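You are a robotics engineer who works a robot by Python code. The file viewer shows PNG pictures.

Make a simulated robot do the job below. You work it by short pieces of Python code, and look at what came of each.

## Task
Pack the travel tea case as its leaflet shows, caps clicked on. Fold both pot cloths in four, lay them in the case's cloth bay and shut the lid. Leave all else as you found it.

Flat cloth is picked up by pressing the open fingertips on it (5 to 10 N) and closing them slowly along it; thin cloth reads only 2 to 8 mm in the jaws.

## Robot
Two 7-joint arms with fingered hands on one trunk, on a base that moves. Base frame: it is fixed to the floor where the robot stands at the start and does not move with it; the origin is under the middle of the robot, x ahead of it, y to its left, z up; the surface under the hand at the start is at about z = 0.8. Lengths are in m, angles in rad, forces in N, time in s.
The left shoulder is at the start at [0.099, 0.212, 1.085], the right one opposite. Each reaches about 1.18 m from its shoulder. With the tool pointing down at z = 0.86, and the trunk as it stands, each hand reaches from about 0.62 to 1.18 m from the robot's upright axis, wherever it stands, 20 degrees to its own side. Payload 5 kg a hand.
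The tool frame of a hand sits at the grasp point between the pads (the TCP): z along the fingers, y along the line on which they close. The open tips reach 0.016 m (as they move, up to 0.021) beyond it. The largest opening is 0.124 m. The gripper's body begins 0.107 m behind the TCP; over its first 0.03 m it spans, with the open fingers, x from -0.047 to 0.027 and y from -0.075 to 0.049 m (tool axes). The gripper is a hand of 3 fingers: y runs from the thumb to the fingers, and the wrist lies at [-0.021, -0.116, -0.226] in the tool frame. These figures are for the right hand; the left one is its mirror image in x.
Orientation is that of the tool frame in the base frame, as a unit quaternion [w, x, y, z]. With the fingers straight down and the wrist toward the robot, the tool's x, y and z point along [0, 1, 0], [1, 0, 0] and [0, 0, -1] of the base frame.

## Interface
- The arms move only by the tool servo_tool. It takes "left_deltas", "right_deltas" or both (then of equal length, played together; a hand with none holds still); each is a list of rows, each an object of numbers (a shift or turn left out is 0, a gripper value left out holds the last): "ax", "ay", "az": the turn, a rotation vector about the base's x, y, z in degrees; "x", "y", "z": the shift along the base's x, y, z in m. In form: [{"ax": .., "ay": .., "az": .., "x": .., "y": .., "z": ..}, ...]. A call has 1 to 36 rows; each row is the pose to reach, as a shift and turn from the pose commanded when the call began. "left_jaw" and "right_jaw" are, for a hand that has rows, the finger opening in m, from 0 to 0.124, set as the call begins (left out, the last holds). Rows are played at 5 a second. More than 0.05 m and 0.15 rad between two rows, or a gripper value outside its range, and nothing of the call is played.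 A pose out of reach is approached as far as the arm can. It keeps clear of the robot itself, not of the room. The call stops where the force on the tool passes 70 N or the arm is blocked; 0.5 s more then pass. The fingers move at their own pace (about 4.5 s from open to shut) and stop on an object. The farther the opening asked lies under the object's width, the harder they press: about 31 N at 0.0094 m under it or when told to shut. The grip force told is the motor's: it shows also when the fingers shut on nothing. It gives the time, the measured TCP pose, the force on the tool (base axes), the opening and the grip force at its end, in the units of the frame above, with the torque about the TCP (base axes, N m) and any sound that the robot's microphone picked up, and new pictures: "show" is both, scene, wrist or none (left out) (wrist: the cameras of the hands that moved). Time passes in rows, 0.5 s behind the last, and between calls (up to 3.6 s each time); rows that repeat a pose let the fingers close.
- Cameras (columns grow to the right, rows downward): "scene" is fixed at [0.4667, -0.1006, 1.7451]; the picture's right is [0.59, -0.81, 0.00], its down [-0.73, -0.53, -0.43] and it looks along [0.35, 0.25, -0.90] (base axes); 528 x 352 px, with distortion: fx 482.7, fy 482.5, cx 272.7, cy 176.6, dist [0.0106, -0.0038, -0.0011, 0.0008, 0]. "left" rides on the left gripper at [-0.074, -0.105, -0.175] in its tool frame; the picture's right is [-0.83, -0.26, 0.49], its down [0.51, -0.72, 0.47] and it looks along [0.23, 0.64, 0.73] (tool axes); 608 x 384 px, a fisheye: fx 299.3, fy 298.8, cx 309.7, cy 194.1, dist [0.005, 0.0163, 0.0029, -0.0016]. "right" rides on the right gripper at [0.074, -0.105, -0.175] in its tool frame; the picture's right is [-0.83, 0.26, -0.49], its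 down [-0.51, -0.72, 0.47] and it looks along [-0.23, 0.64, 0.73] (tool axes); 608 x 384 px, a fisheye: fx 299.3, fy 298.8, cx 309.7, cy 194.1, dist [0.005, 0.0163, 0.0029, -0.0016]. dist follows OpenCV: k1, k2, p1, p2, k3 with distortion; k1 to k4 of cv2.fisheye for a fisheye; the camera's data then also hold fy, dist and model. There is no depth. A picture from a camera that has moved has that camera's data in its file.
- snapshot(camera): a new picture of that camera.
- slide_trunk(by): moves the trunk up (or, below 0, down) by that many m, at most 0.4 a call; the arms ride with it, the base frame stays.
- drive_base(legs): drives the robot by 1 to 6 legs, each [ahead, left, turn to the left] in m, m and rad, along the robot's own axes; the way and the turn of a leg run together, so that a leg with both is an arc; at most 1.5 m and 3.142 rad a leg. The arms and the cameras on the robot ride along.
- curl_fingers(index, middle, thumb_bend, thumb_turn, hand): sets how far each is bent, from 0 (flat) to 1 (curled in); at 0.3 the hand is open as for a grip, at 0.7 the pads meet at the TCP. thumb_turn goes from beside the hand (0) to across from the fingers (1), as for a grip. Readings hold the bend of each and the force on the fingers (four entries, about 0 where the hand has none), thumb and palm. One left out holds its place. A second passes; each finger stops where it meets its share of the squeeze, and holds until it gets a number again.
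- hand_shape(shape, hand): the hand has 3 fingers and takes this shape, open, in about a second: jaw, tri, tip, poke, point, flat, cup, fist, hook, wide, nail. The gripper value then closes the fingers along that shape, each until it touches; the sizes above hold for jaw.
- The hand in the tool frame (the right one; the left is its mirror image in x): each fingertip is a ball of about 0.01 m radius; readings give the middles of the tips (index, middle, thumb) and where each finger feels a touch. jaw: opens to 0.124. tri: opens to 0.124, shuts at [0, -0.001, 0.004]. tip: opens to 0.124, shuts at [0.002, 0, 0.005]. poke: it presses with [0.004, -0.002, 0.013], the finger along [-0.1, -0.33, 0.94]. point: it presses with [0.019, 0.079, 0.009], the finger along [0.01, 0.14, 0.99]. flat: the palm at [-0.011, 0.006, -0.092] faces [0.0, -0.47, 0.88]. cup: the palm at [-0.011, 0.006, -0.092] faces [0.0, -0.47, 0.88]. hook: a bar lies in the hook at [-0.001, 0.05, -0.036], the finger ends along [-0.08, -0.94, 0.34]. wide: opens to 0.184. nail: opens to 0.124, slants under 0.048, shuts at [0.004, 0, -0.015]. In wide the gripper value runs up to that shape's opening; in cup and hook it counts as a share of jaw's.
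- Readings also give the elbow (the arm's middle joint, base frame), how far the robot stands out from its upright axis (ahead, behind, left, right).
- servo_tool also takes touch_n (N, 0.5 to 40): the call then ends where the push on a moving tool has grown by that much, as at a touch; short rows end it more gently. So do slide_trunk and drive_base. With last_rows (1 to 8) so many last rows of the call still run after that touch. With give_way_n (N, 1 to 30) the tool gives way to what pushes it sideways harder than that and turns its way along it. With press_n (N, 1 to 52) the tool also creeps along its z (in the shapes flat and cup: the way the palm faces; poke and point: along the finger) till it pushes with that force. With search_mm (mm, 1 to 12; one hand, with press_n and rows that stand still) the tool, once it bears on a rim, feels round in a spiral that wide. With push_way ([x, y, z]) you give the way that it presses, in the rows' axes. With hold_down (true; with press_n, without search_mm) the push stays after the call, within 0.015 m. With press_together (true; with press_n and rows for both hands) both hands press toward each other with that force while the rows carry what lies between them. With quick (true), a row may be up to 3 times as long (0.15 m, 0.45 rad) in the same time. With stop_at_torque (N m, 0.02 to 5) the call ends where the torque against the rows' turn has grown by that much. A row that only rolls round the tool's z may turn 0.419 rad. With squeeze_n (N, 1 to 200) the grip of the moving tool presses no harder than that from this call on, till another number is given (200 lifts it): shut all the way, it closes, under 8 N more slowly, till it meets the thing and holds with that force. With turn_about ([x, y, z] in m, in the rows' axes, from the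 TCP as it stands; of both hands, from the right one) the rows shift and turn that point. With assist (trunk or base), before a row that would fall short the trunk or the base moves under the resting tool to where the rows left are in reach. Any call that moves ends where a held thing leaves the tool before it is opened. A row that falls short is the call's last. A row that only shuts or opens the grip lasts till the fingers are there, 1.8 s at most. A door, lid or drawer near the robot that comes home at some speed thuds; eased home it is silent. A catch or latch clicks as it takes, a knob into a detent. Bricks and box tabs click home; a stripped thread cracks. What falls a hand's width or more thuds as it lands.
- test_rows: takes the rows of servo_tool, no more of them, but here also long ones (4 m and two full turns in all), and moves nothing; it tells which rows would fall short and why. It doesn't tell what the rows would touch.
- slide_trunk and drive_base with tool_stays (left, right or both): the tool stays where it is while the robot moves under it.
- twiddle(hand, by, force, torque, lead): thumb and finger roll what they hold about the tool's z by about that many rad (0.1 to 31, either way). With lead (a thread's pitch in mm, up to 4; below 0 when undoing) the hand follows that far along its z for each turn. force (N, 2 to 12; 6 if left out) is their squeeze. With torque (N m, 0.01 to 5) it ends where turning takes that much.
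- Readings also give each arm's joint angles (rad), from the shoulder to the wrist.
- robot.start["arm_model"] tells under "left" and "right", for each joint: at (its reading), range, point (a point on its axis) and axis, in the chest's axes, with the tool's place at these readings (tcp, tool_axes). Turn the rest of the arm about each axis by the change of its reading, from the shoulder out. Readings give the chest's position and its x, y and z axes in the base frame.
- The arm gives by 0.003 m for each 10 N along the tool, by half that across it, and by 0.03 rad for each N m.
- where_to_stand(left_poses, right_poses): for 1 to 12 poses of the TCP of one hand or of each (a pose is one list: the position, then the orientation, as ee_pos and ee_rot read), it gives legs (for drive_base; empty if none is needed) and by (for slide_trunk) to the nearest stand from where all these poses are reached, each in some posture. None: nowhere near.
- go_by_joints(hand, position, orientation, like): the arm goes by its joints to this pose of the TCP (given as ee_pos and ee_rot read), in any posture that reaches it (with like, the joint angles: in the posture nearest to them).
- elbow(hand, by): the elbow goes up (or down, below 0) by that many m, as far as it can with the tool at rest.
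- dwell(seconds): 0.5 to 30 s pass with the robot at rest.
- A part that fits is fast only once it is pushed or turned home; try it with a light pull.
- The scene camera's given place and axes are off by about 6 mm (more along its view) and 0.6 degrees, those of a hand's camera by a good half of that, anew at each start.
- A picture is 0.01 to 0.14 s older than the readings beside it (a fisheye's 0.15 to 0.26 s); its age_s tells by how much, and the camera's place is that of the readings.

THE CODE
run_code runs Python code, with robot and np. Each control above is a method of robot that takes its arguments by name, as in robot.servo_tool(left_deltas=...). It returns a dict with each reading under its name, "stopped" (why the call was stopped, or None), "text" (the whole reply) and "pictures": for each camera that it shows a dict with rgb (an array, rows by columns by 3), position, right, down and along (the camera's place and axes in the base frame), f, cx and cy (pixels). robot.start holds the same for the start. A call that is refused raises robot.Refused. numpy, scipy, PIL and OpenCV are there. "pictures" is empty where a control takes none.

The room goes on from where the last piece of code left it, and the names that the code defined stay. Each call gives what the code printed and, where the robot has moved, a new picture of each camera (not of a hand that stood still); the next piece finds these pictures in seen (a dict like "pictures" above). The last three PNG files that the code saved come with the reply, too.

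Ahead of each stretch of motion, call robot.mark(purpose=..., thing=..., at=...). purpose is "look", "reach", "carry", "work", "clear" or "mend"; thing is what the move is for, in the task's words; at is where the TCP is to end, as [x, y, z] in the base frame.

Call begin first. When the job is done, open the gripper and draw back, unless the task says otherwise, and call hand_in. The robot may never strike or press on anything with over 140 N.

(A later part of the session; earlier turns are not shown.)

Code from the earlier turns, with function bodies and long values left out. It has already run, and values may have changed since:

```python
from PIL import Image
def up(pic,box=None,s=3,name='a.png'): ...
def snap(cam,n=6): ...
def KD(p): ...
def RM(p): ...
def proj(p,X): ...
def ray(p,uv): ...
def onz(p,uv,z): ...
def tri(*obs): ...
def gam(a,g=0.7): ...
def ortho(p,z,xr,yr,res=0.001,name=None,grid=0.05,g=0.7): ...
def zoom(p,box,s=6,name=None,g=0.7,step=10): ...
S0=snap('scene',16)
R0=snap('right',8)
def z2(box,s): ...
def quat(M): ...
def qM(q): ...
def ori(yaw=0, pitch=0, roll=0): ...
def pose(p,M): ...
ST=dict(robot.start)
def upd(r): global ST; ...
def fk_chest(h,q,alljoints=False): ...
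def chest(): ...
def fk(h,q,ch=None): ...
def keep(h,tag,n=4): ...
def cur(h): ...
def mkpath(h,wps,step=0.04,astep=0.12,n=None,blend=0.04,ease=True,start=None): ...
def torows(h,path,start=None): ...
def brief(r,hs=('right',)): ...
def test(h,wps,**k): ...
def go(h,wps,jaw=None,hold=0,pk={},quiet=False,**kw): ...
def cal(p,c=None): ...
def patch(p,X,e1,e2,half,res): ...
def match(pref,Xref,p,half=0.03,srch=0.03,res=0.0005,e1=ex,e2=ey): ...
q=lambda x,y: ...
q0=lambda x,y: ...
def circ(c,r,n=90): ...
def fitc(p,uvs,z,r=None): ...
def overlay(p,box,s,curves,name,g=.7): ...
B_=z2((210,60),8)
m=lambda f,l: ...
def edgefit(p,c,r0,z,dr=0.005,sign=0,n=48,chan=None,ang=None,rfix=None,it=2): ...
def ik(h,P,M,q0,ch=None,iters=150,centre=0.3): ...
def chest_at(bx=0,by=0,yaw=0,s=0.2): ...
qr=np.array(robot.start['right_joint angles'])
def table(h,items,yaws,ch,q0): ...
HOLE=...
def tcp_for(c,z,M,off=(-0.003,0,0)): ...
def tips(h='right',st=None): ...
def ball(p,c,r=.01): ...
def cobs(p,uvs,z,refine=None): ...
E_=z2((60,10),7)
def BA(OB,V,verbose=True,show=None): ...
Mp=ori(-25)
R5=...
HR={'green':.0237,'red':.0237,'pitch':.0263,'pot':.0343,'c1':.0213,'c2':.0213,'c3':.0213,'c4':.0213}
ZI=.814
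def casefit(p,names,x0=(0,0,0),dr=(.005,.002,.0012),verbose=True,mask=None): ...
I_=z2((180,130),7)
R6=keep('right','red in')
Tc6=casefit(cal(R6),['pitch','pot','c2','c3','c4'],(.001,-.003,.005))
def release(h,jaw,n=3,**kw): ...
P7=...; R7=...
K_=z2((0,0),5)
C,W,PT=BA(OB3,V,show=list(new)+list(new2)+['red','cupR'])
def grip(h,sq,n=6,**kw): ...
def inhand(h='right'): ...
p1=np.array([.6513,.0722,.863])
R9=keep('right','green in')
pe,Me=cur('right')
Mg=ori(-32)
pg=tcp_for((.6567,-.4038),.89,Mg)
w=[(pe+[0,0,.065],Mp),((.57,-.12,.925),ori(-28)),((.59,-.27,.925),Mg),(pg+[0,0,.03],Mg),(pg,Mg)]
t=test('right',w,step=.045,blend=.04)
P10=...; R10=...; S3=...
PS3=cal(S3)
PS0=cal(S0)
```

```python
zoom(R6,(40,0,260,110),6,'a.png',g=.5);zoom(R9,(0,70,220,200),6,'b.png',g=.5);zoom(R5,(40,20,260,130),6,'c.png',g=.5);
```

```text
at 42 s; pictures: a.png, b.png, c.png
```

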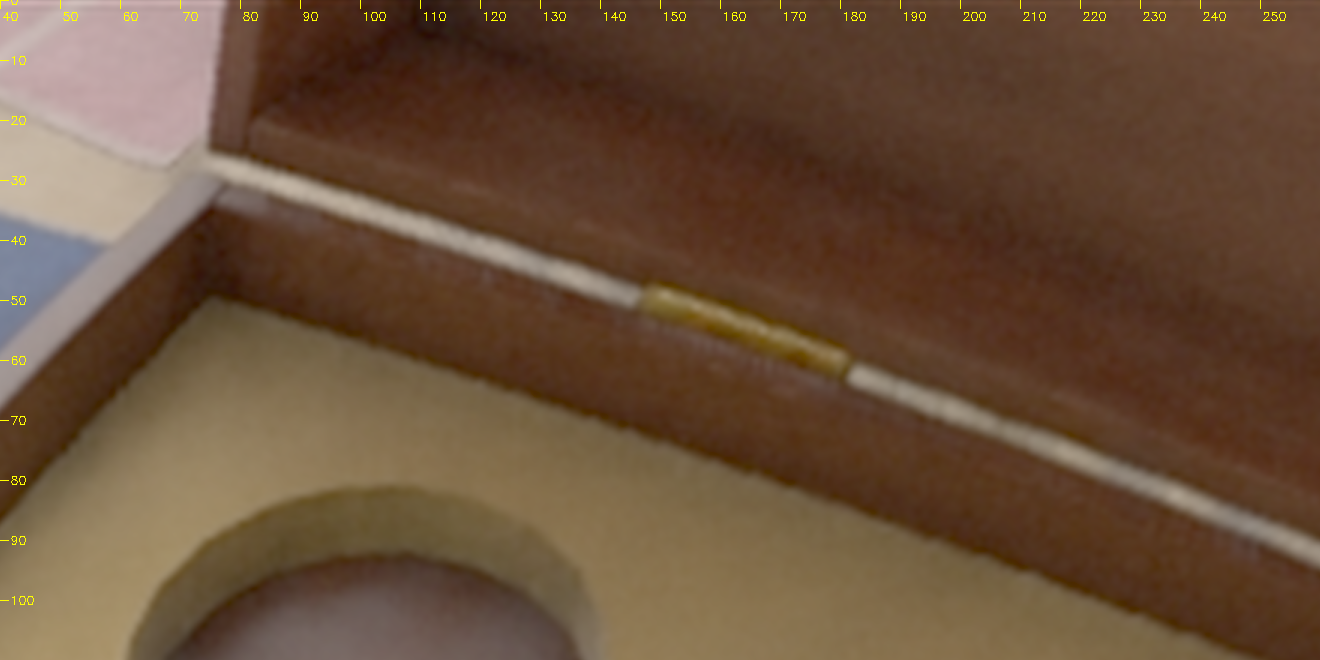

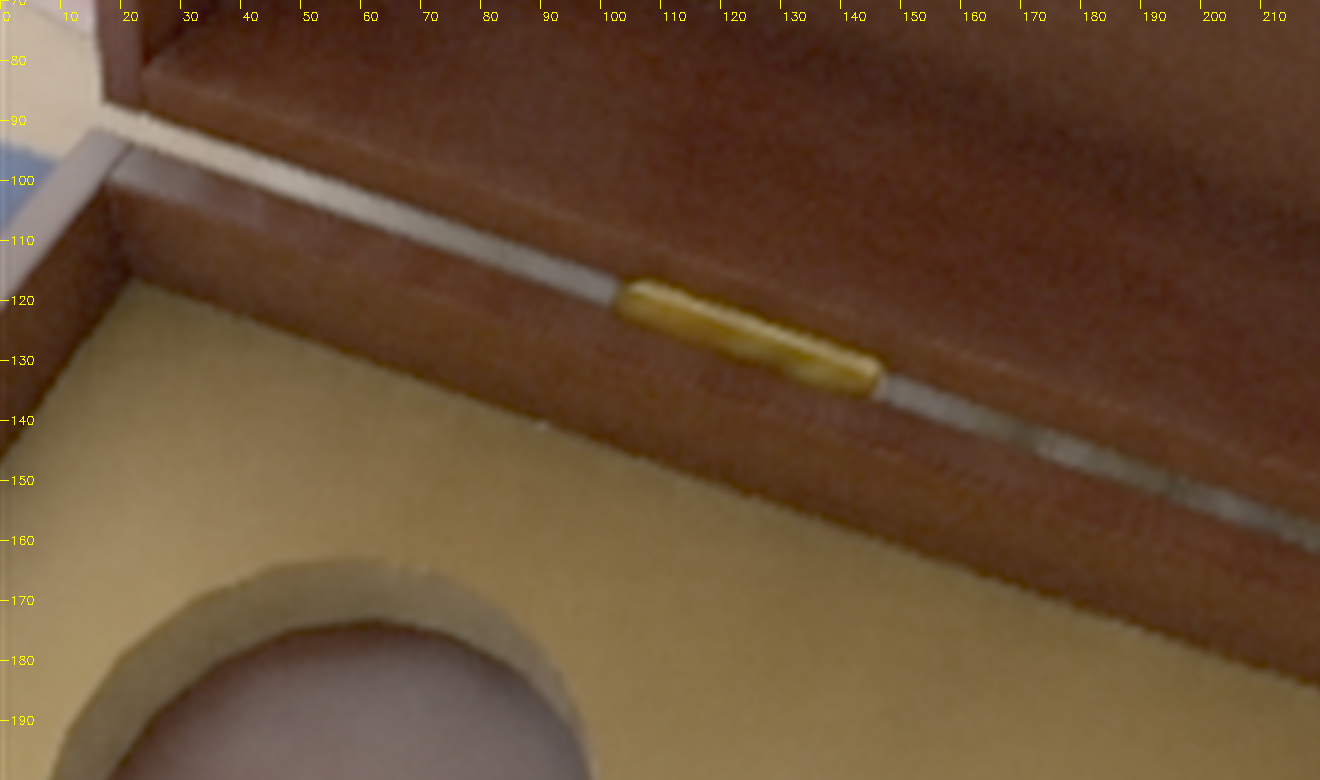

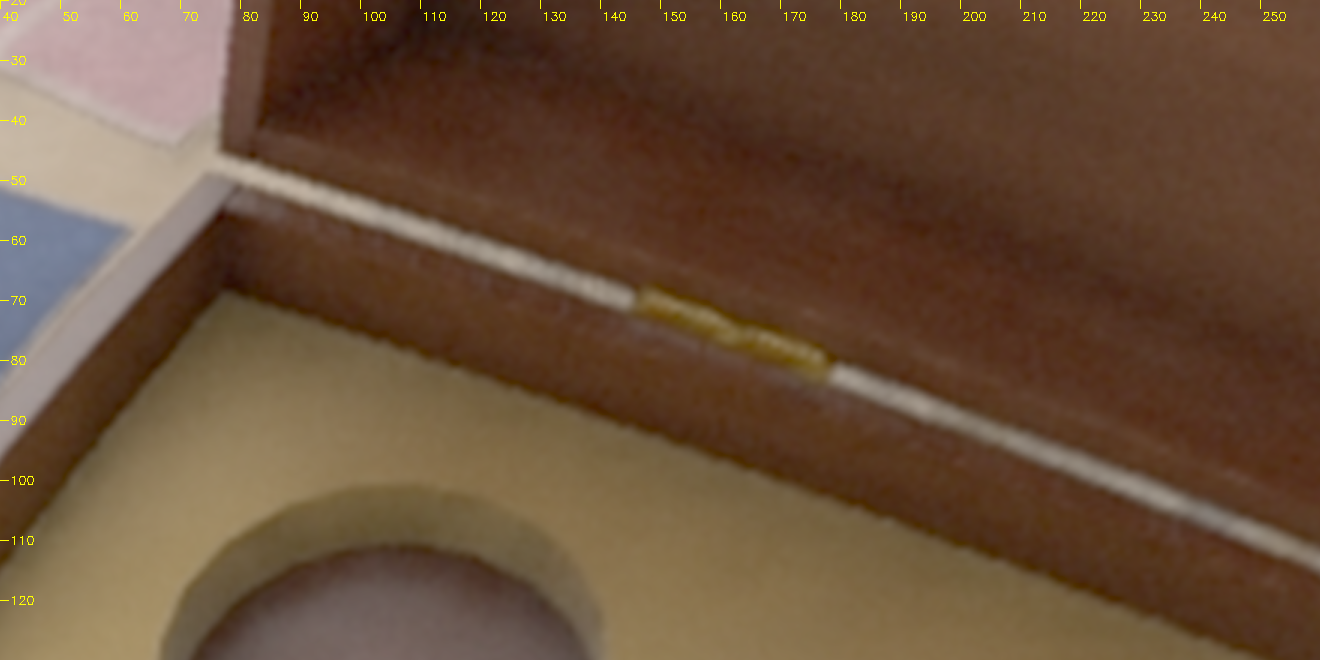

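```python
a6=z2((40,0),6);a9=z2((0,70),6);a5=z2((40,20),6);P5=cal(R5);P6=cal(R6);P9=cal(R9)
yawc=np.radians(-9.55);U=np.array([np.cos(yawc),np.sin(yawc),0]);Vv=np.array([-U[1],U[0],0])
O=Tc6([*HOLE['green'],ZI])
def cf(X): d=np.array(X)-O;return np.array([d@U,d@Vv,np.array(X)[2]]).round(4)
for nm,u6,u9,u5 in(('inner top',(215,203),(108,178),(226,205)),('inner bottom',(210,296),(133,277),(224,290)),('outer top',(197,170),(97,128),(210,172)),('hinge L',(640,297),(615,294),(636,298)),('hinge R',(852,372),(886,386),(834,372)),('lid low corner',(210,148),(104,100),(221,150))):
    X,e=tri((P6,a6(*u6)),(P9,a9(*u9)),(P5,a5(*u5)));print(nm,X,cf(X),e)
for k in HOLE: print(k,cf(Tc6([*HOLE[k],ZI])))
for k in('lidFL','lidBL','lidFR','lidBR'):print(k,cf(Tc6(PT[k])))
print('caseFR',cf(Tc6([.4578-.002,-.1131-.003,.8254])))
```

```text
inner top [0.7341 0.3119 0.8382] [0.0418 0.2523 0.8382] [[-0.1, 0.2], [-0.0, 0.1], [0.1, -0.3]]
inner bottom [0.7343 0.3129 0.8196] [0.0419 0.2533 0.8196] [[0.1, 0.4], [-0.3, -0.1], [0.1, -0.3]]
outer top [0.7429 0.319  0.8371] [0.0493 0.2608 0.8371] [[0.2, 0.5], [-0.3, -0.1], [0.0, -0.4]]
hinge L [0.7287 0.2378 0.8406] [0.0488 0.1783 0.8406] [[0.5, 0.3], [-0.3, -0.1], [-0.2, -0.2]]
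hinge R [0.7244 0.2021 0.8389] [0.0505 0.1424 0.8389] [[0.4, 0.6], [-1.0, -0.3], [0.3, -0.3]]
lid low corner [0.744  0.3173 0.8411] [0.0507 0.2593 0.8411] [[0.1, 0.3], [-0.1, 0.0], [0.0, -0.3]]
green [0.     0.     0.8207]
red [-0.0897 -0.004   0.8208]
pitch [-0.011   0.0888  0.8203]
pot [-0.0169  0.1897  0.8198]
c1 [-0.112   0.224   0.8198]
c2 [-0.1121  0.1663  0.82  ]
c3 [-0.1118  0.1088  0.8203]
c4 [-0.1117  0.0517  0.8206]
lidFL [0.0905 0.2605 1.0439]
lidBL [0.1441 0.261  1.0361]
lidFR [ 0.0876 -0.2193  1.0542]
lidBR [ 0.1455 -0.2201  1.0399]
caseFR [-0.159  -0.2182  0.8332]
at 42 s; pictures: none, as the robot has not moved
```

```python
def rigid2(A,B):
    a=A-A.mean(0);b=B-B.mean(0);th=np.arctan2((a[:,0]*b[:,1]-a[:,1]*b[:,0]).sum(),(a*b).sum())
    Rm=np.array([[np.cos(th),-np.sin(th)],[np.sin(th),np.cos(th)]]);return th,lambda X:(np.array(X)-A.mean(0))@Rm.T+B.mean(0)
nms=('pot','pitch','c1','c2','c3','c4')
A0=np.array([edgefit(PS0,HOLE[nm],HR[nm],.815,.003)[0][:2] for nm in nms])
A1=np.array([edgefit(PS3,a0+[.009,-.005],HR[nm],.815,.004,it=3,sign=1)[0][:2] for nm,a0 in zip(nms,A0)])
th,f=rigid2(A0,A1);print(np.degrees(th),np.abs(f(A0)-A1).max())
HOLE0=dict(HOLE);HOLE={k:tuple(f(v)) for k,v in HOLE.items()};print({k:np.round(v,4) for k,v in HOLE.items()})
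yawc=np.radians(-9.55)+th;U=np.array([np.cos(yawc),np.sin(yawc),0]);Vv=np.array([-U[1],U[0],0])
OFF=np.array([.0015,-.003,.006])   # told minus map, right hand over the case
pg=tcp_for((.6566,-.402),.846,Mg)
r=go('right',[(pg+[0,0,.03],Mg),(pg,Mg)],jaw=0.066,pk=dict(step=.012,blend=.01),quiet=True)
r=grip('right',14)
print(ST['right_ee_pos'],inhand())
robot.mark(purpose='carry',thing='pitcher',at=[0.665,0.157,0.854])
Mp=ori(-20)
hg=np.array([*HOLE['pitch'],ZI])+OFF
pp=tcp_for(hg,.878,Mp,(-.003,-.001,0))
w=[(pg+[0,0,.09],Mg),((.56,-.22,.945),ori(-30)),((.60,0.07,.945),Mp),(pp+[-.01,0,.05],Mp),(pp,Mp)]
t=test('right',w,step=.04,blend=.04)
if 'every row' in t['text'] and .036<ST['right_width']<.052:
    r=go('right',w,pk=dict(step=.04,blend=.04),hold=1)
    R11=keep('right','pitcher over hole');P11=cal(R11)
    Tc=casefit(P11,['pot','c1','c2','c3'],OFF);print(Tc([*HOLE['pitch'],ZI]),inhand())
    pe,Me=cur('right');cc=pe+Me@np.r_[inhand()[:2],0];print(cc)
    overlay(P11,(180,130,380,330),7,[Tc(circ((*HOLE[k],ZI),HR[k])) for k in HR],'a.png',g=.55);
```

```text
0.8863955249839659 0.0001815637648940327
{'green': array([0.66 , 0.068]), 'red': array([0.5707, 0.0777]), 'pitch': array([0.6625, 0.1575]), 'pot': array([0.6718, 0.2581]), 'c1': array([0.5831, 0.3064]), 'c2': array([0.5742, 0.2493]), 'c3': array([0.5658, 0.1925]), 'c4': array([0.5573, 0.136 ])}
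grip w 0.0397 force 13.8 [8.3, 5.1, 0.0, 0.0, 13.5, 0.1] [[0.0058, 0.0215, 0.005], [-0.0136, 0.0234, 0.0044], [0.0006, -0.0238, 0.0037]] [0.2, -0.4, -0.2] None
[0.6589, -0.3997, 0.8462] [-0.00476664  0.00030204  0.03191614]
21 every row is in reach
right fingertips at the last pose, as now bent (base frame): [[0.696, 0.156, 0.873], [0.689, 0.132, 0.873], [0.636, 0.168, 0.874]]
t 50.7 stopped: None
  right pos [0.666, 0.1579, 0.8784] rot [0.004, 0.819, 0.574, 0.001] F [0.1, -0.1, -0.9] T [0.04, 0.01, 0.01] w 0.0403 grip 14.2 ff [8.7, 5.0, 0.1, 0.0, 13.7, 0.1] q [1.929, 0.129, -1.909, 1.733, -2.265, 1.543, -1.054]
  > right_touch: [[0.0058, 0.0223, 0.0052], [-0.0128, 0.0228, 0.0052], [0.0011, -0.0246, 0.0022]]
  > right joints allow a turn about the tool's z of: [4.538, -1.396]
casefit mm [ 1.4 -3.7  5.4] deg [0.08 0.01 0.04] n 125 med 0.66
[0.66386893 0.153883   0.8193775 ] [-0.00479203 -0.00028414  0.03245517]
[0.66409781 0.15349253 0.87841196]
at 51 s; pictures: scene, right, a.png
```

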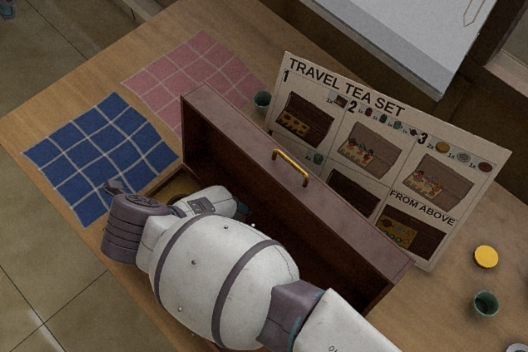

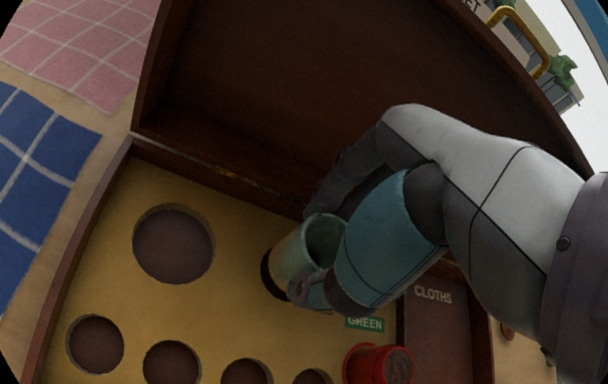

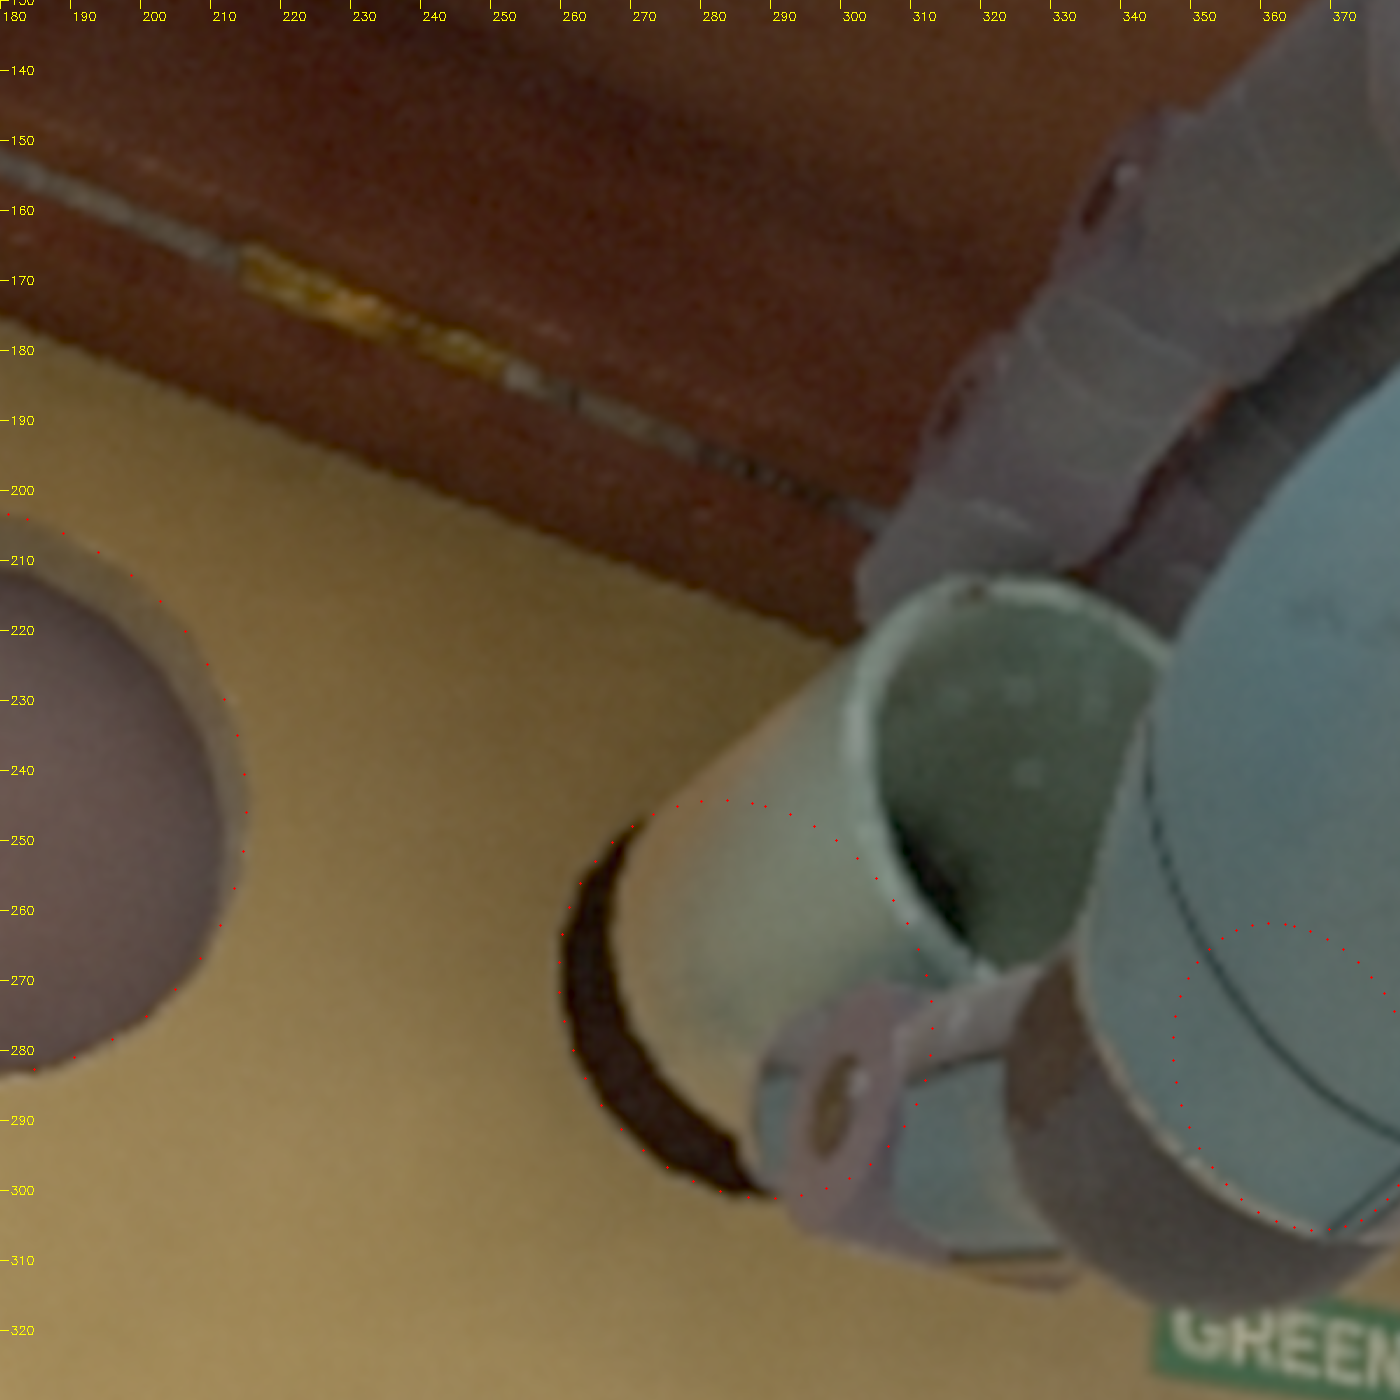

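```python
base=m(I_,[(630,840),(612,895),(613,965),(640,1040),(685,1097),(738,1137)])
for dz in(-.051,-.049,-.047):print(dz,fitc(P11,base,pe[2]+dz))
rim=m(I_,[(1160,660),(1085,615),(1000,600),(920,630),(878,700),(880,800),(915,885),(975,955)])
for dz in(.009,.011,.013):print(dz,fitc(P11,rim,pe[2]+dz))
print(fitc(P11,m(I_,[(640,818),(583,875),(560,955),(575,1055),(630,1140),(700,1187),(765,1200)]),.8194))
d=ray(P11,m(I_,[(680,787),(850,652)]));n=np.cross(d[0],d[1]);n/=np.linalg.norm(n);print(n, n@(np.array([.6641,.1535,.85])-P11['position']))
```

```text
-0.051 (array([0.6679, 0.1503, 0.8274]), np.float64(0.0265), np.float64(0.1))
-0.049 (array([0.6671, 0.1513, 0.8294]), np.float64(0.0263), np.float64(0.1))
-0.047 (array([0.6664, 0.1524, 0.8314]), np.float64(0.026), np.float64(0.1))
0.009 (array([0.667 , 0.1518, 0.8874]), np.float64(0.0223), np.float64(0.5))
0.011 (array([0.666 , 0.1533, 0.8894]), np.float64(0.022), np.float64(0.5))
0.013 (array([0.665 , 0.1547, 0.8914]), np.float64(0.0217), np.float64(0.5))
(array([0.664 , 0.1534, 0.8194]), np.float64(0.0268), np.float64(0.1))
[-0.71377056 -0.70034715 -0.00674241] 0.026230254005093243
at 51 s; pictures: none, as the robot has not moved
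```

```python
pe,Me=cur('right');p1=pe+[-.0014,0,-.005]
r=go('right',[(p1,Mp),((p1[0],p1[1],.848),Mp)],pk=dict(step=.005,blend=0,ease=False),touch_n=4)
R12=keep('right','pitcher in');zoom(R12,(180,130,380,330),5,'a.png',g=.55);
zoom(R10,(0,0,130,105),10,'b.png',g=.55);
items=[('pot',(.966,-.431,.835)),('pot up',(.966,-.431,.93)),('hpot',(.673,.255,.84)),('hpot up',(.66,.255,.94))]
table('right',items,[-100,-90,-80,-70,-60,-50,-30,-10,0,10,20,30,40],chest(),qr)
```

```text
t 52.7 stopped: stopped in row 7 (right hand): the force on the tool changed by as much as was asked; the commanded pose now lies on the row's line, as far along as the tool got
  right pos [0.6644, 0.1575, 0.854] rot [-0.001, 0.819, 0.574, 0.001] F [0.3, -0.1, 0.7] T [0.01, 0.07, 0.0] w 0.0403 grip 14.2 ff [8.2, 5.3, 0.0, 0.0, 13.5, 0.1] q [1.899, 0.124, -1.929, 1.716, -2.292, 1.52, -1.04]
  > right_touch: [[0.0066, 0.0217, 0.0057], [-0.0129, 0.0223, 0.0053], [0.0, -0.0248, 0.0026]]
  > right joints allow a turn about the tool's z of: [4.538, -1.396]
  > stopped in row 7 (right hand): the force on the tool changed by as much as was asked; the commanded pose now lies on the row's line, as far along as the tool got
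           -100    -90    -80    -70    -60    -50    -30    -10      0     10     20     30     40
pot          -- 0.33/4 0.53/5 0.51/5 0.51/5 0.51/5 0.59/5 0.48/7 0.19/7     --     --     --     --
pot up   0.29/4 0.41/6 0.47/6 0.54/5 0.54/5 0.55/5 0.63/5 0.46/7 0.21/7     --     --     --     --
hpot     0.02/2 0.05/2 0.08/2 0.12/2 0.16/2 0.21/2 0.31/2 0.39/5 0.38/5 0.37/5 0.37/5 0.41/5 0.48/5
hpot up  0.04/2 0.06/2 0.09/2 0.12/2 0.16/2 0.21/2 0.31/2 0.38/6 0.47/2 0.48/5 0.49/5 0.53/5 0.59/5
at 53 s; pictures: scene, right, a.png, b.png
```

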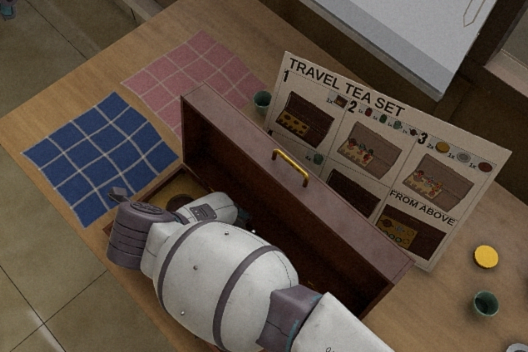

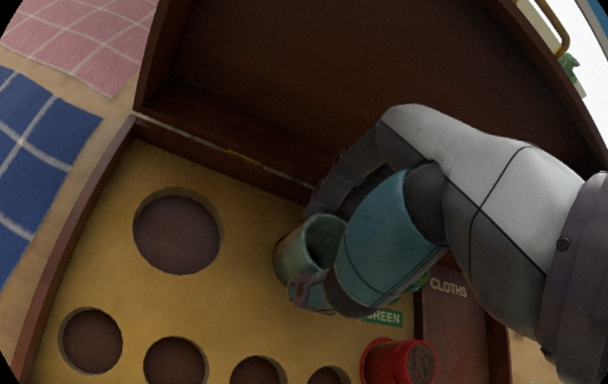

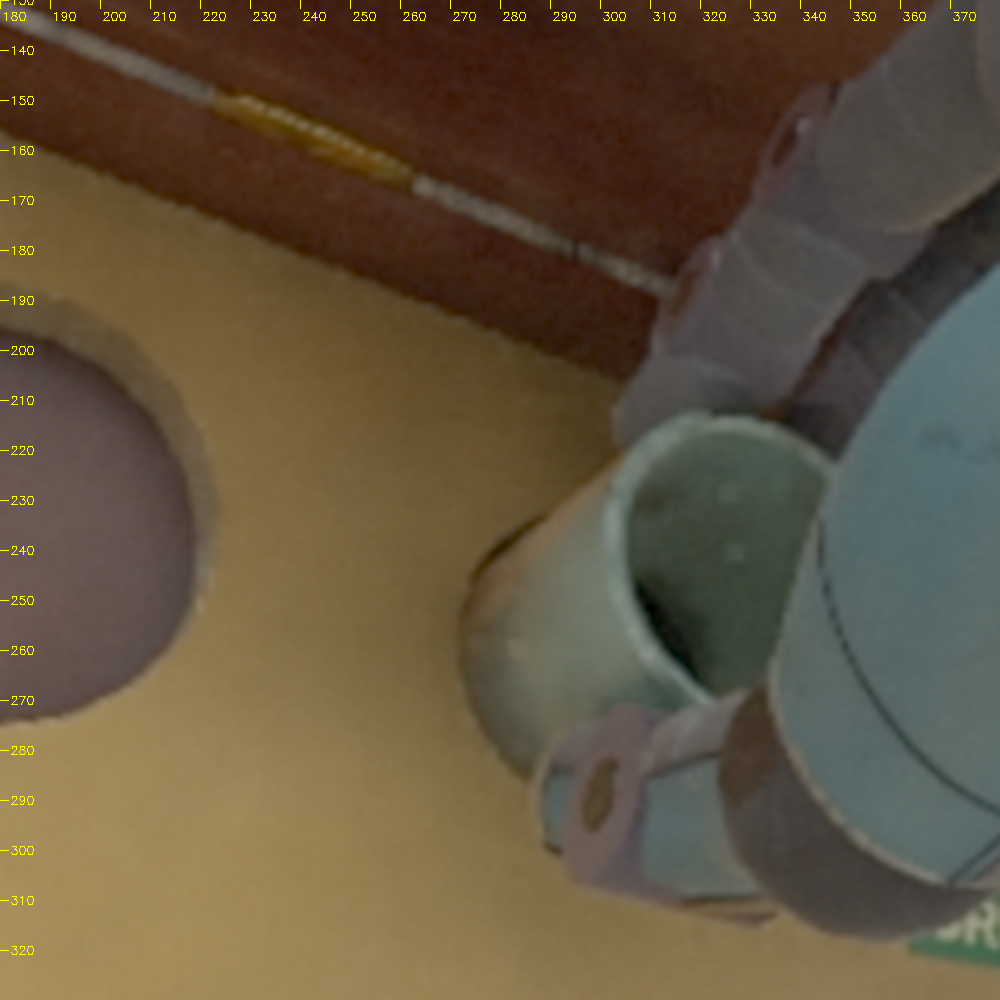

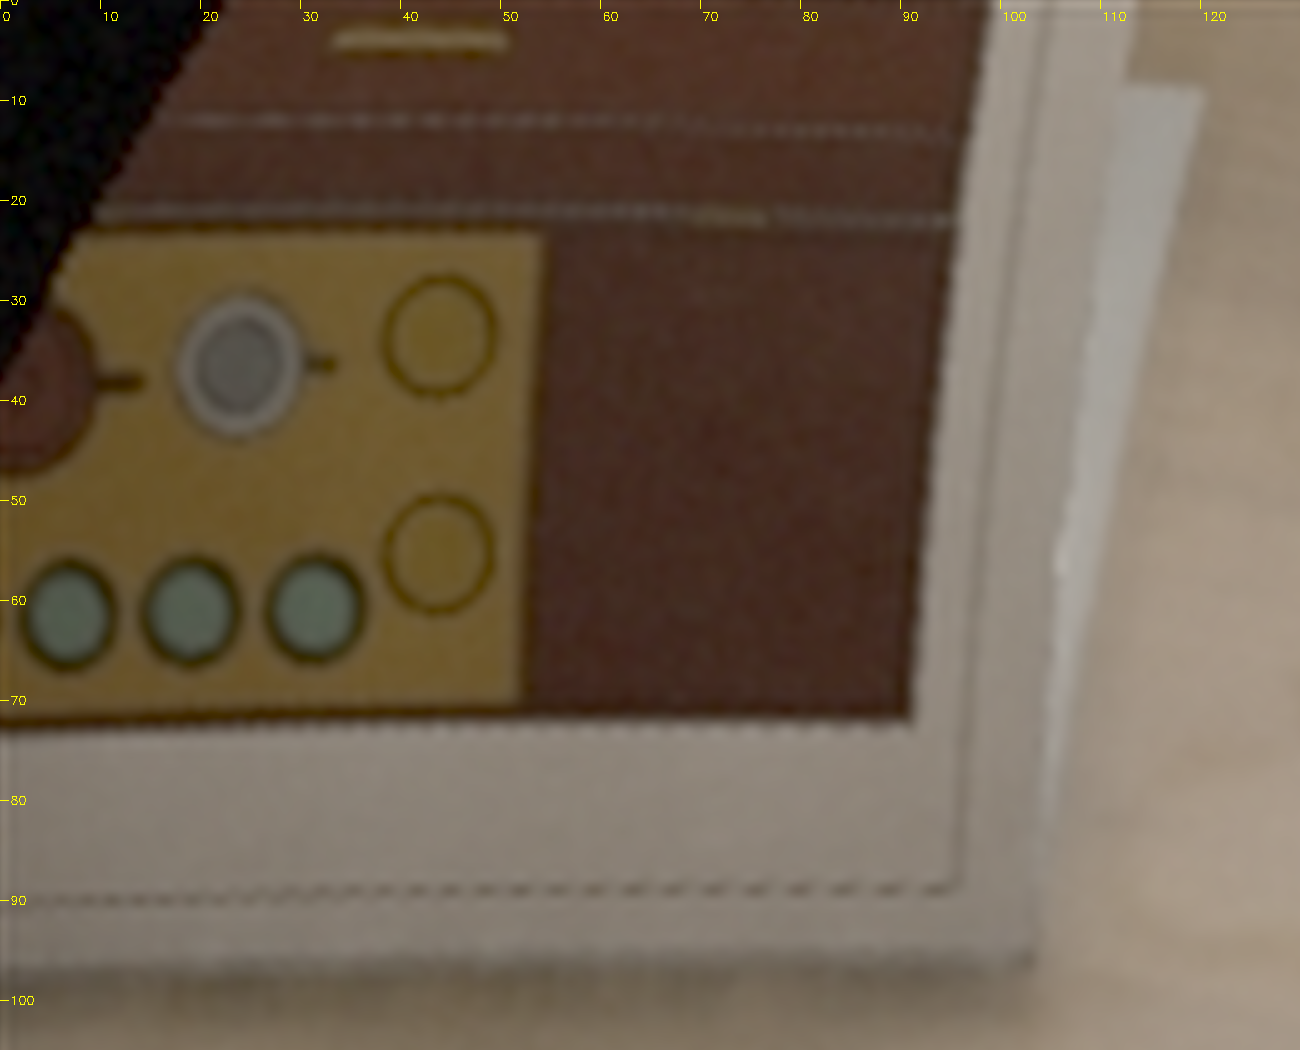

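```python
S4=snap('scene',24)
ims=[zoom(S4,(398,118,428,146),16,g=.6,step=0),zoom(S4,(336,130,366,158),16,g=.6,step=0),zoom(S4,(372,208,402,236),16,g=.6,step=0)]
ims2=[zoom(R0,(255,16,285,44),16,g=.6,step=0),zoom(R0,(188,30,218,58),16,g=.6,step=0),zoom(R0,(257,68,287,96),16,g=.6,step=0)]
Image.fromarray(np.vstack([np.hstack(ims),np.hstack(ims2)])).save('a.png')
```

```text
at 53 s; pictures: a.png
```

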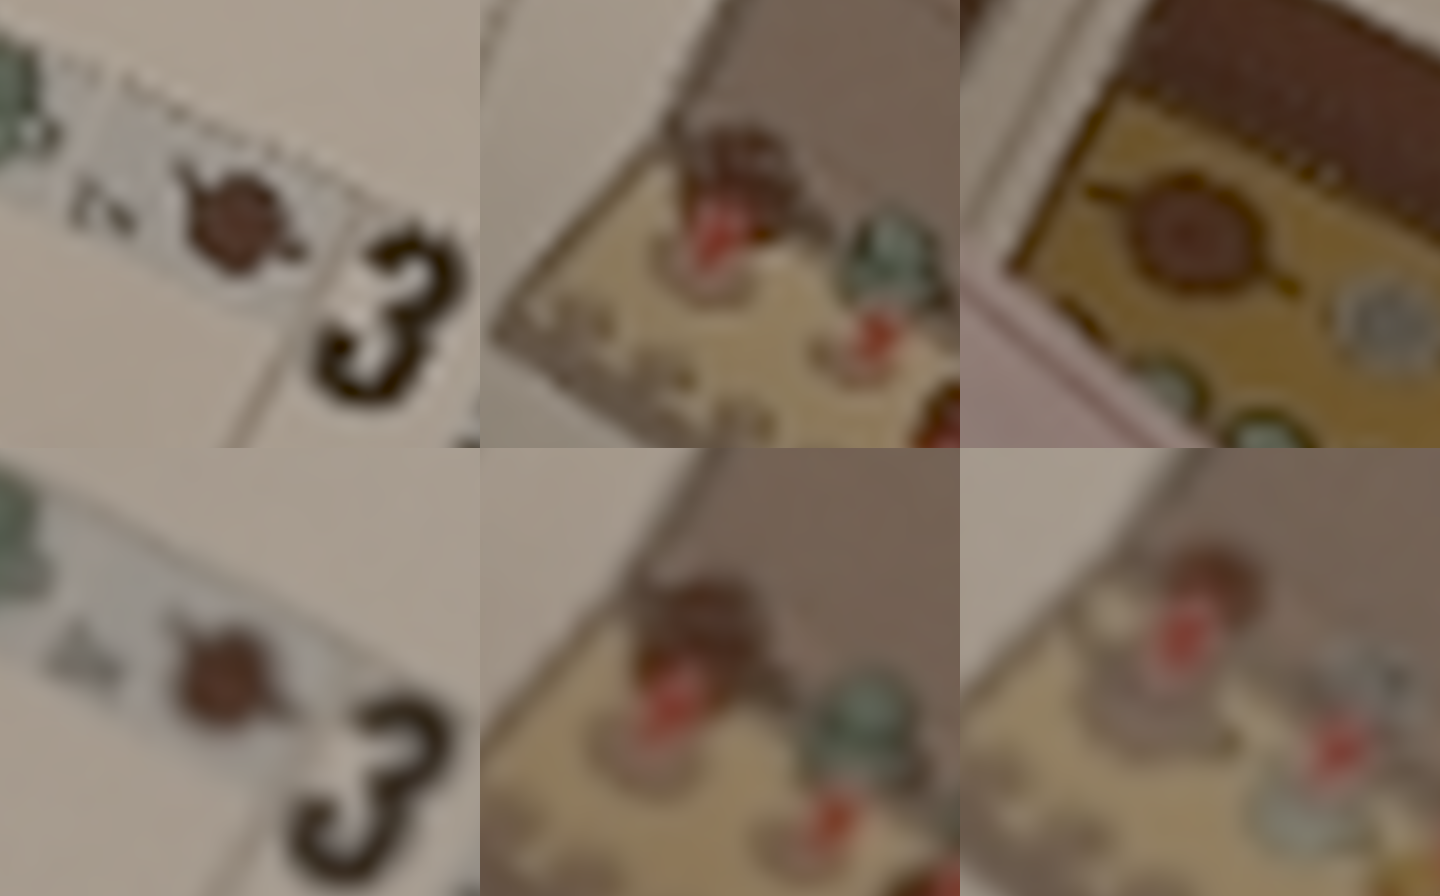

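```python
pc=(.9657,-.4305)
prof=[(.797,.032),(.812,.034),(.822,.0368),(.832,.0355),(.846,.027),(.856,.025)]
cv=[circ((*pc,z),r) for z,r in prof]
i1=overlay(P10,(230,20,300,90),10,cv,None,g=.55);i2=overlay(P7,(90,90,207,230),5,cv,None,g=.55)
i3=zoom(R10,(230,20,300,90),10,g=.55);i4=zoom(R7,(90,90,207,230),5,g=.55)
Image.fromarray(np.vstack([np.hstack([i1,i2]),np.hstack([i3,i4])])).save('a.png')
print(onz(P7,K_(668,1085),.825),onz(P7,K_(793,512),.845))
```

```text
[ 0.91293826 -0.42037816  0.825     ] [ 1.02254063 -0.44041233  0.845     ]
at 53 s; pictures: a.png
```

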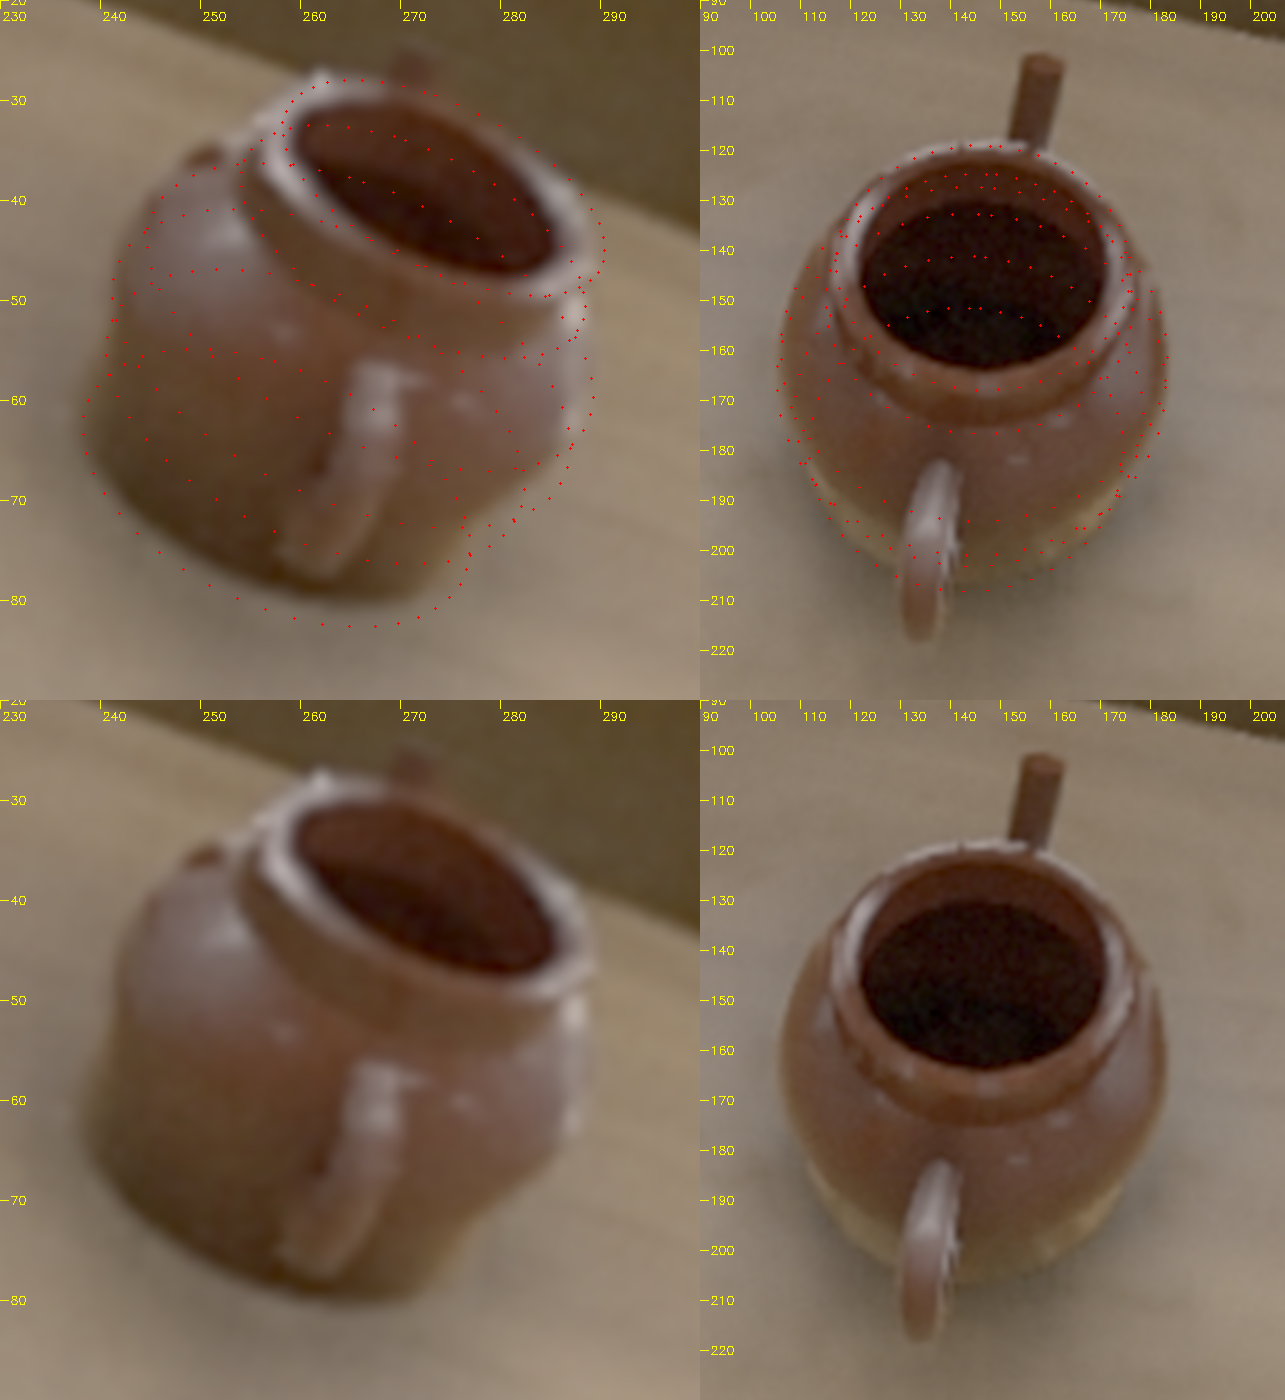

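```python
robot.mark(purpose='clear',thing='pitcher',at=[0.65,0.157,0.91])
r=release('right',.055,2);print(r['right_contact_force'],r['right_finger forces'],r['right_width'])
pe,Me=cur('right');Mg=ori(-56)
pg=tcp_for(pc,.89,Mg)
w1=[(pe+[0,0,.05],Mp),((.60,.06,.92),ori(-22))]
w2=[((.575,-.16,.93),ori(-30)),((.68,-.36,.93),ori(-42)),(pg+[-.02,0,.035],Mg),(pg,Mg)]
t=test('right',w1+w2,step=.045,blend=.04)
if 'every row' in t['text']:
    path=mkpath('right',w1+w2,step=.045,blend=.04)
    def play(h,path,jaw=None,**kw):
        a={h+'_deltas':torows(h,path)}
        if jaw is not None:a[h+'_jaw']=jaw
        return upd(robot.servo_tool(**a,**kw))
    r=play('right',path[:4]);print(r['stopped'],r['right_ee_pos'])
    robot.mark(purpose='reach',thing='teapot',at=[.968,-.429,.83])
    r=play('right',path[4:]+path[-1:],jaw=.092);brief(r)
    R13=keep('right','pot above');P13=cal(R13);S5=keep('scene','pitcher in')
    print(edgefit(P13,pc,.0214,.856,.004,sign=1,ang=(-130,100)))
    overlay(P13,(200,170,380,350),6,[circ((*pc,.856),.0214),circ((*pc,.826),.036)],'a.png',g=.55);
```

```text
[0.4, 0.1, 0.0] [0.0, 0.1, 0.0, 0.0, 0.0, 0.0] 0.0544
23 every row is in reach
right fingertips at the last pose, as now bent (base frame): [[0.996, -0.455, 0.885], [0.976, -0.469, 0.885], [0.947, -0.397, 0.886]]
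None [0.6111, 0.073, 0.917]
t 61.1 stopped: None
  right pos [0.9681, -0.4281, 0.8903] rot [0.001, 0.956, 0.295, 0.002] F [0.2, -0.1, 0.2] T [0.03, 0.03, 0.0] w 0.0922 grip 0.1 ff [0.0, 0.0, 0.0, 0.0, 0.0, 0.0] q [1.925, 0.585, -1.934, 0.946, -2.061, 1.143, -1.567]
  > right joints allow a turn about the tool's z of: [0.698, -1.047]
(array([ 0.9653, -0.4323,  0.856 ]), 0.0222, 0.31)
at 61 s; pictures: scene, right, a.png
```

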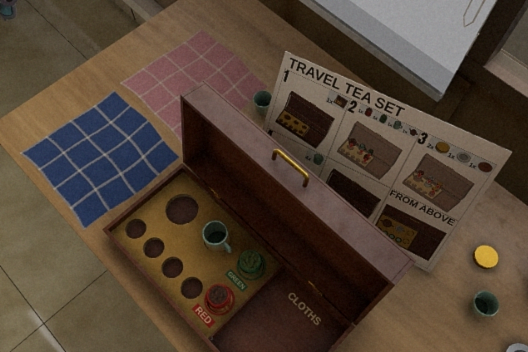

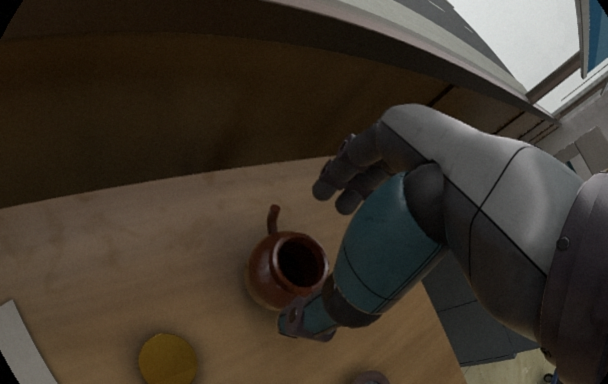

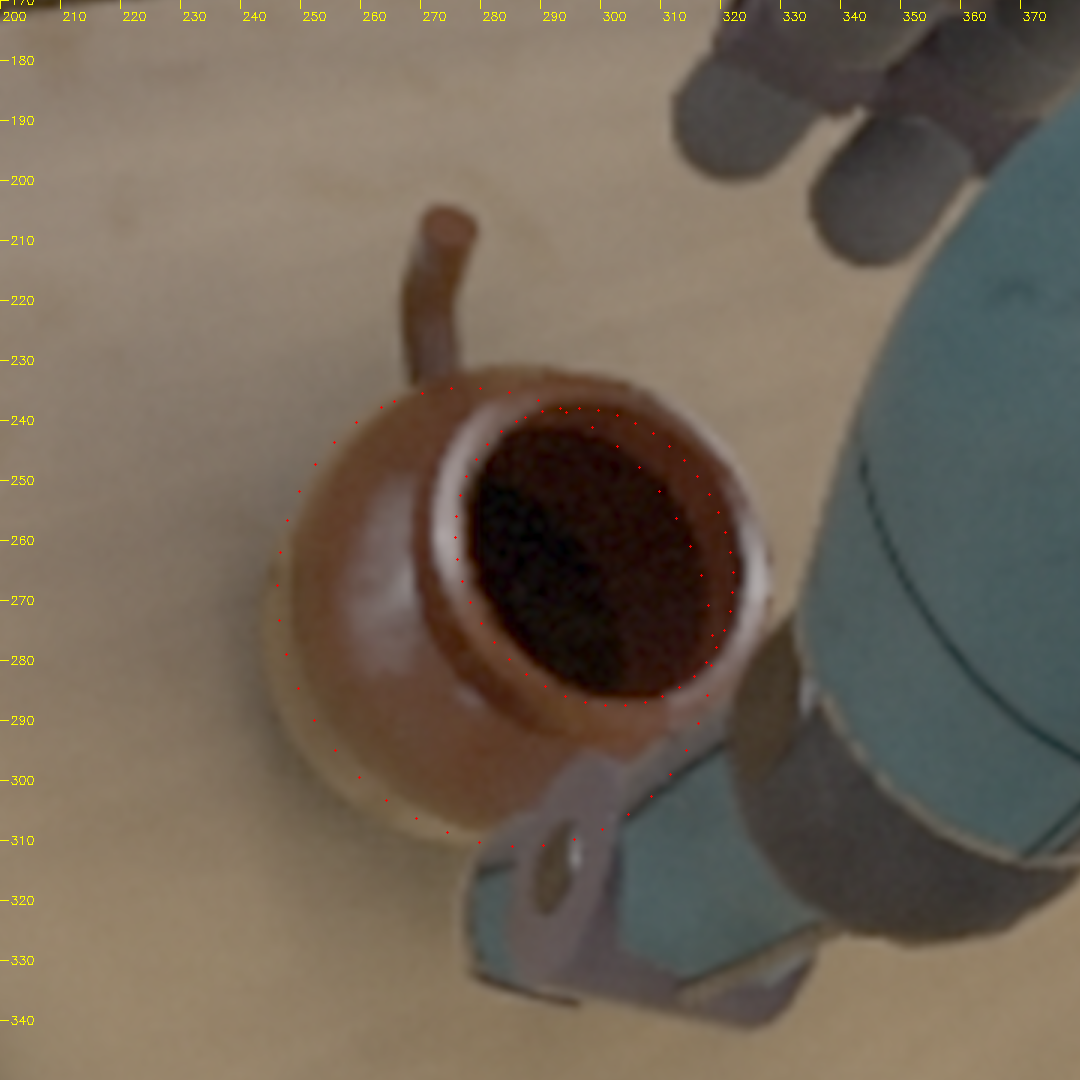

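```python
pg=tcp_for((.9655,-.4312),.8315,Mg)
r=go('right',[(pg+[0,0,.03],Mg),(pg,Mg)],jaw=0.088,pk=dict(step=.02,blend=.01),quiet=True)
r=grip('right',16)
print(ST['right_ee_pos'],inhand())
R14=keep('right','pot gripped');zoom(R14,(220,150,380,340),5,'b.png',g=.55)
Mp=ori(35.5)
hg=np.array([*HOLE['pot'],ZI])+OFF
pp=tcp_for(hg,.863,Mp,(-.003,-.001,0))
w=[(pg+[0,0,.09],Mg),((.68,-.36,.94),ori(-35)),((.56,-.17,.94),ori(-20)),((.60,0.17,.94),ori(25)),(pp+[-.005,0,.055],Mp),(pp,Mp)]
t=test('right',w,step=.04,blend=.04)
if 'every row' in t['text'] and .06<ST['right_width']<.075:
    robot.mark(purpose='carry',thing='teapot',at=[0.672,0.258,0.84])
    r=go('right',w,pk=dict(step=.042,blend=.04),hold=1)
    R15=keep('right','pot over hole');P15=cal(R15)
    pe,Me=cur('right');cc=pe+Me@np.r_[inhand()[:2],0];print(cc,hg)
    overlay(P15,(150,130,400,384),5.5,[circ((*HOLE[k],ZI),HR[k])+OFF for k in HR],'a.png',g=.55);
```

```text
grip w 0.0634 force 16.5 [8.9, 6.2, 0.0, 0.1, 15.8, 0.0] [[0.0072, 0.0338, 0.0033], [-0.0133, 0.0339, 0.0039], [-0.0012, -0.0369, 0.0019]] [-0.6, 0.1, 0.2] None
[0.968, -0.4293, 0.8313] [-0.00391737 -0.00059075  0.04314638]
31 every row is in reach
right fingertips at the last pose, as now bent (base frame): [[0.701, 0.289, 0.858], [0.715, 0.269, 0.858], [0.637, 0.233, 0.859]]
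t 71.0 stopped: None
  right pos [0.6724, 0.2588, 0.863] rot [-0.005, 0.458, 0.889, -0.002] F [-0.1, -0.2, -1.4] T [0.04, -0.02, 0.0] w 0.0634 grip 15.7 ff [9.2, 6.3, 0.0, 0.0, 15.5, 0.0] q [1.946, 0.112, -1.96, 1.623, -2.278, 0.864, -1.874]
  > right_touch: [[0.0073, 0.0329, 0.0044], [-0.0133, 0.0332, 0.0037], [-0.0014, -0.037, 0.0016]]
  > right joints allow a turn about the tool's z of: [2.793, -0.524]
[0.67419292 0.25526734 0.86297716] [0.67331975 0.25514269 0.82      ]
at 71 s; pictures: scene, right, b.png, a.png
```

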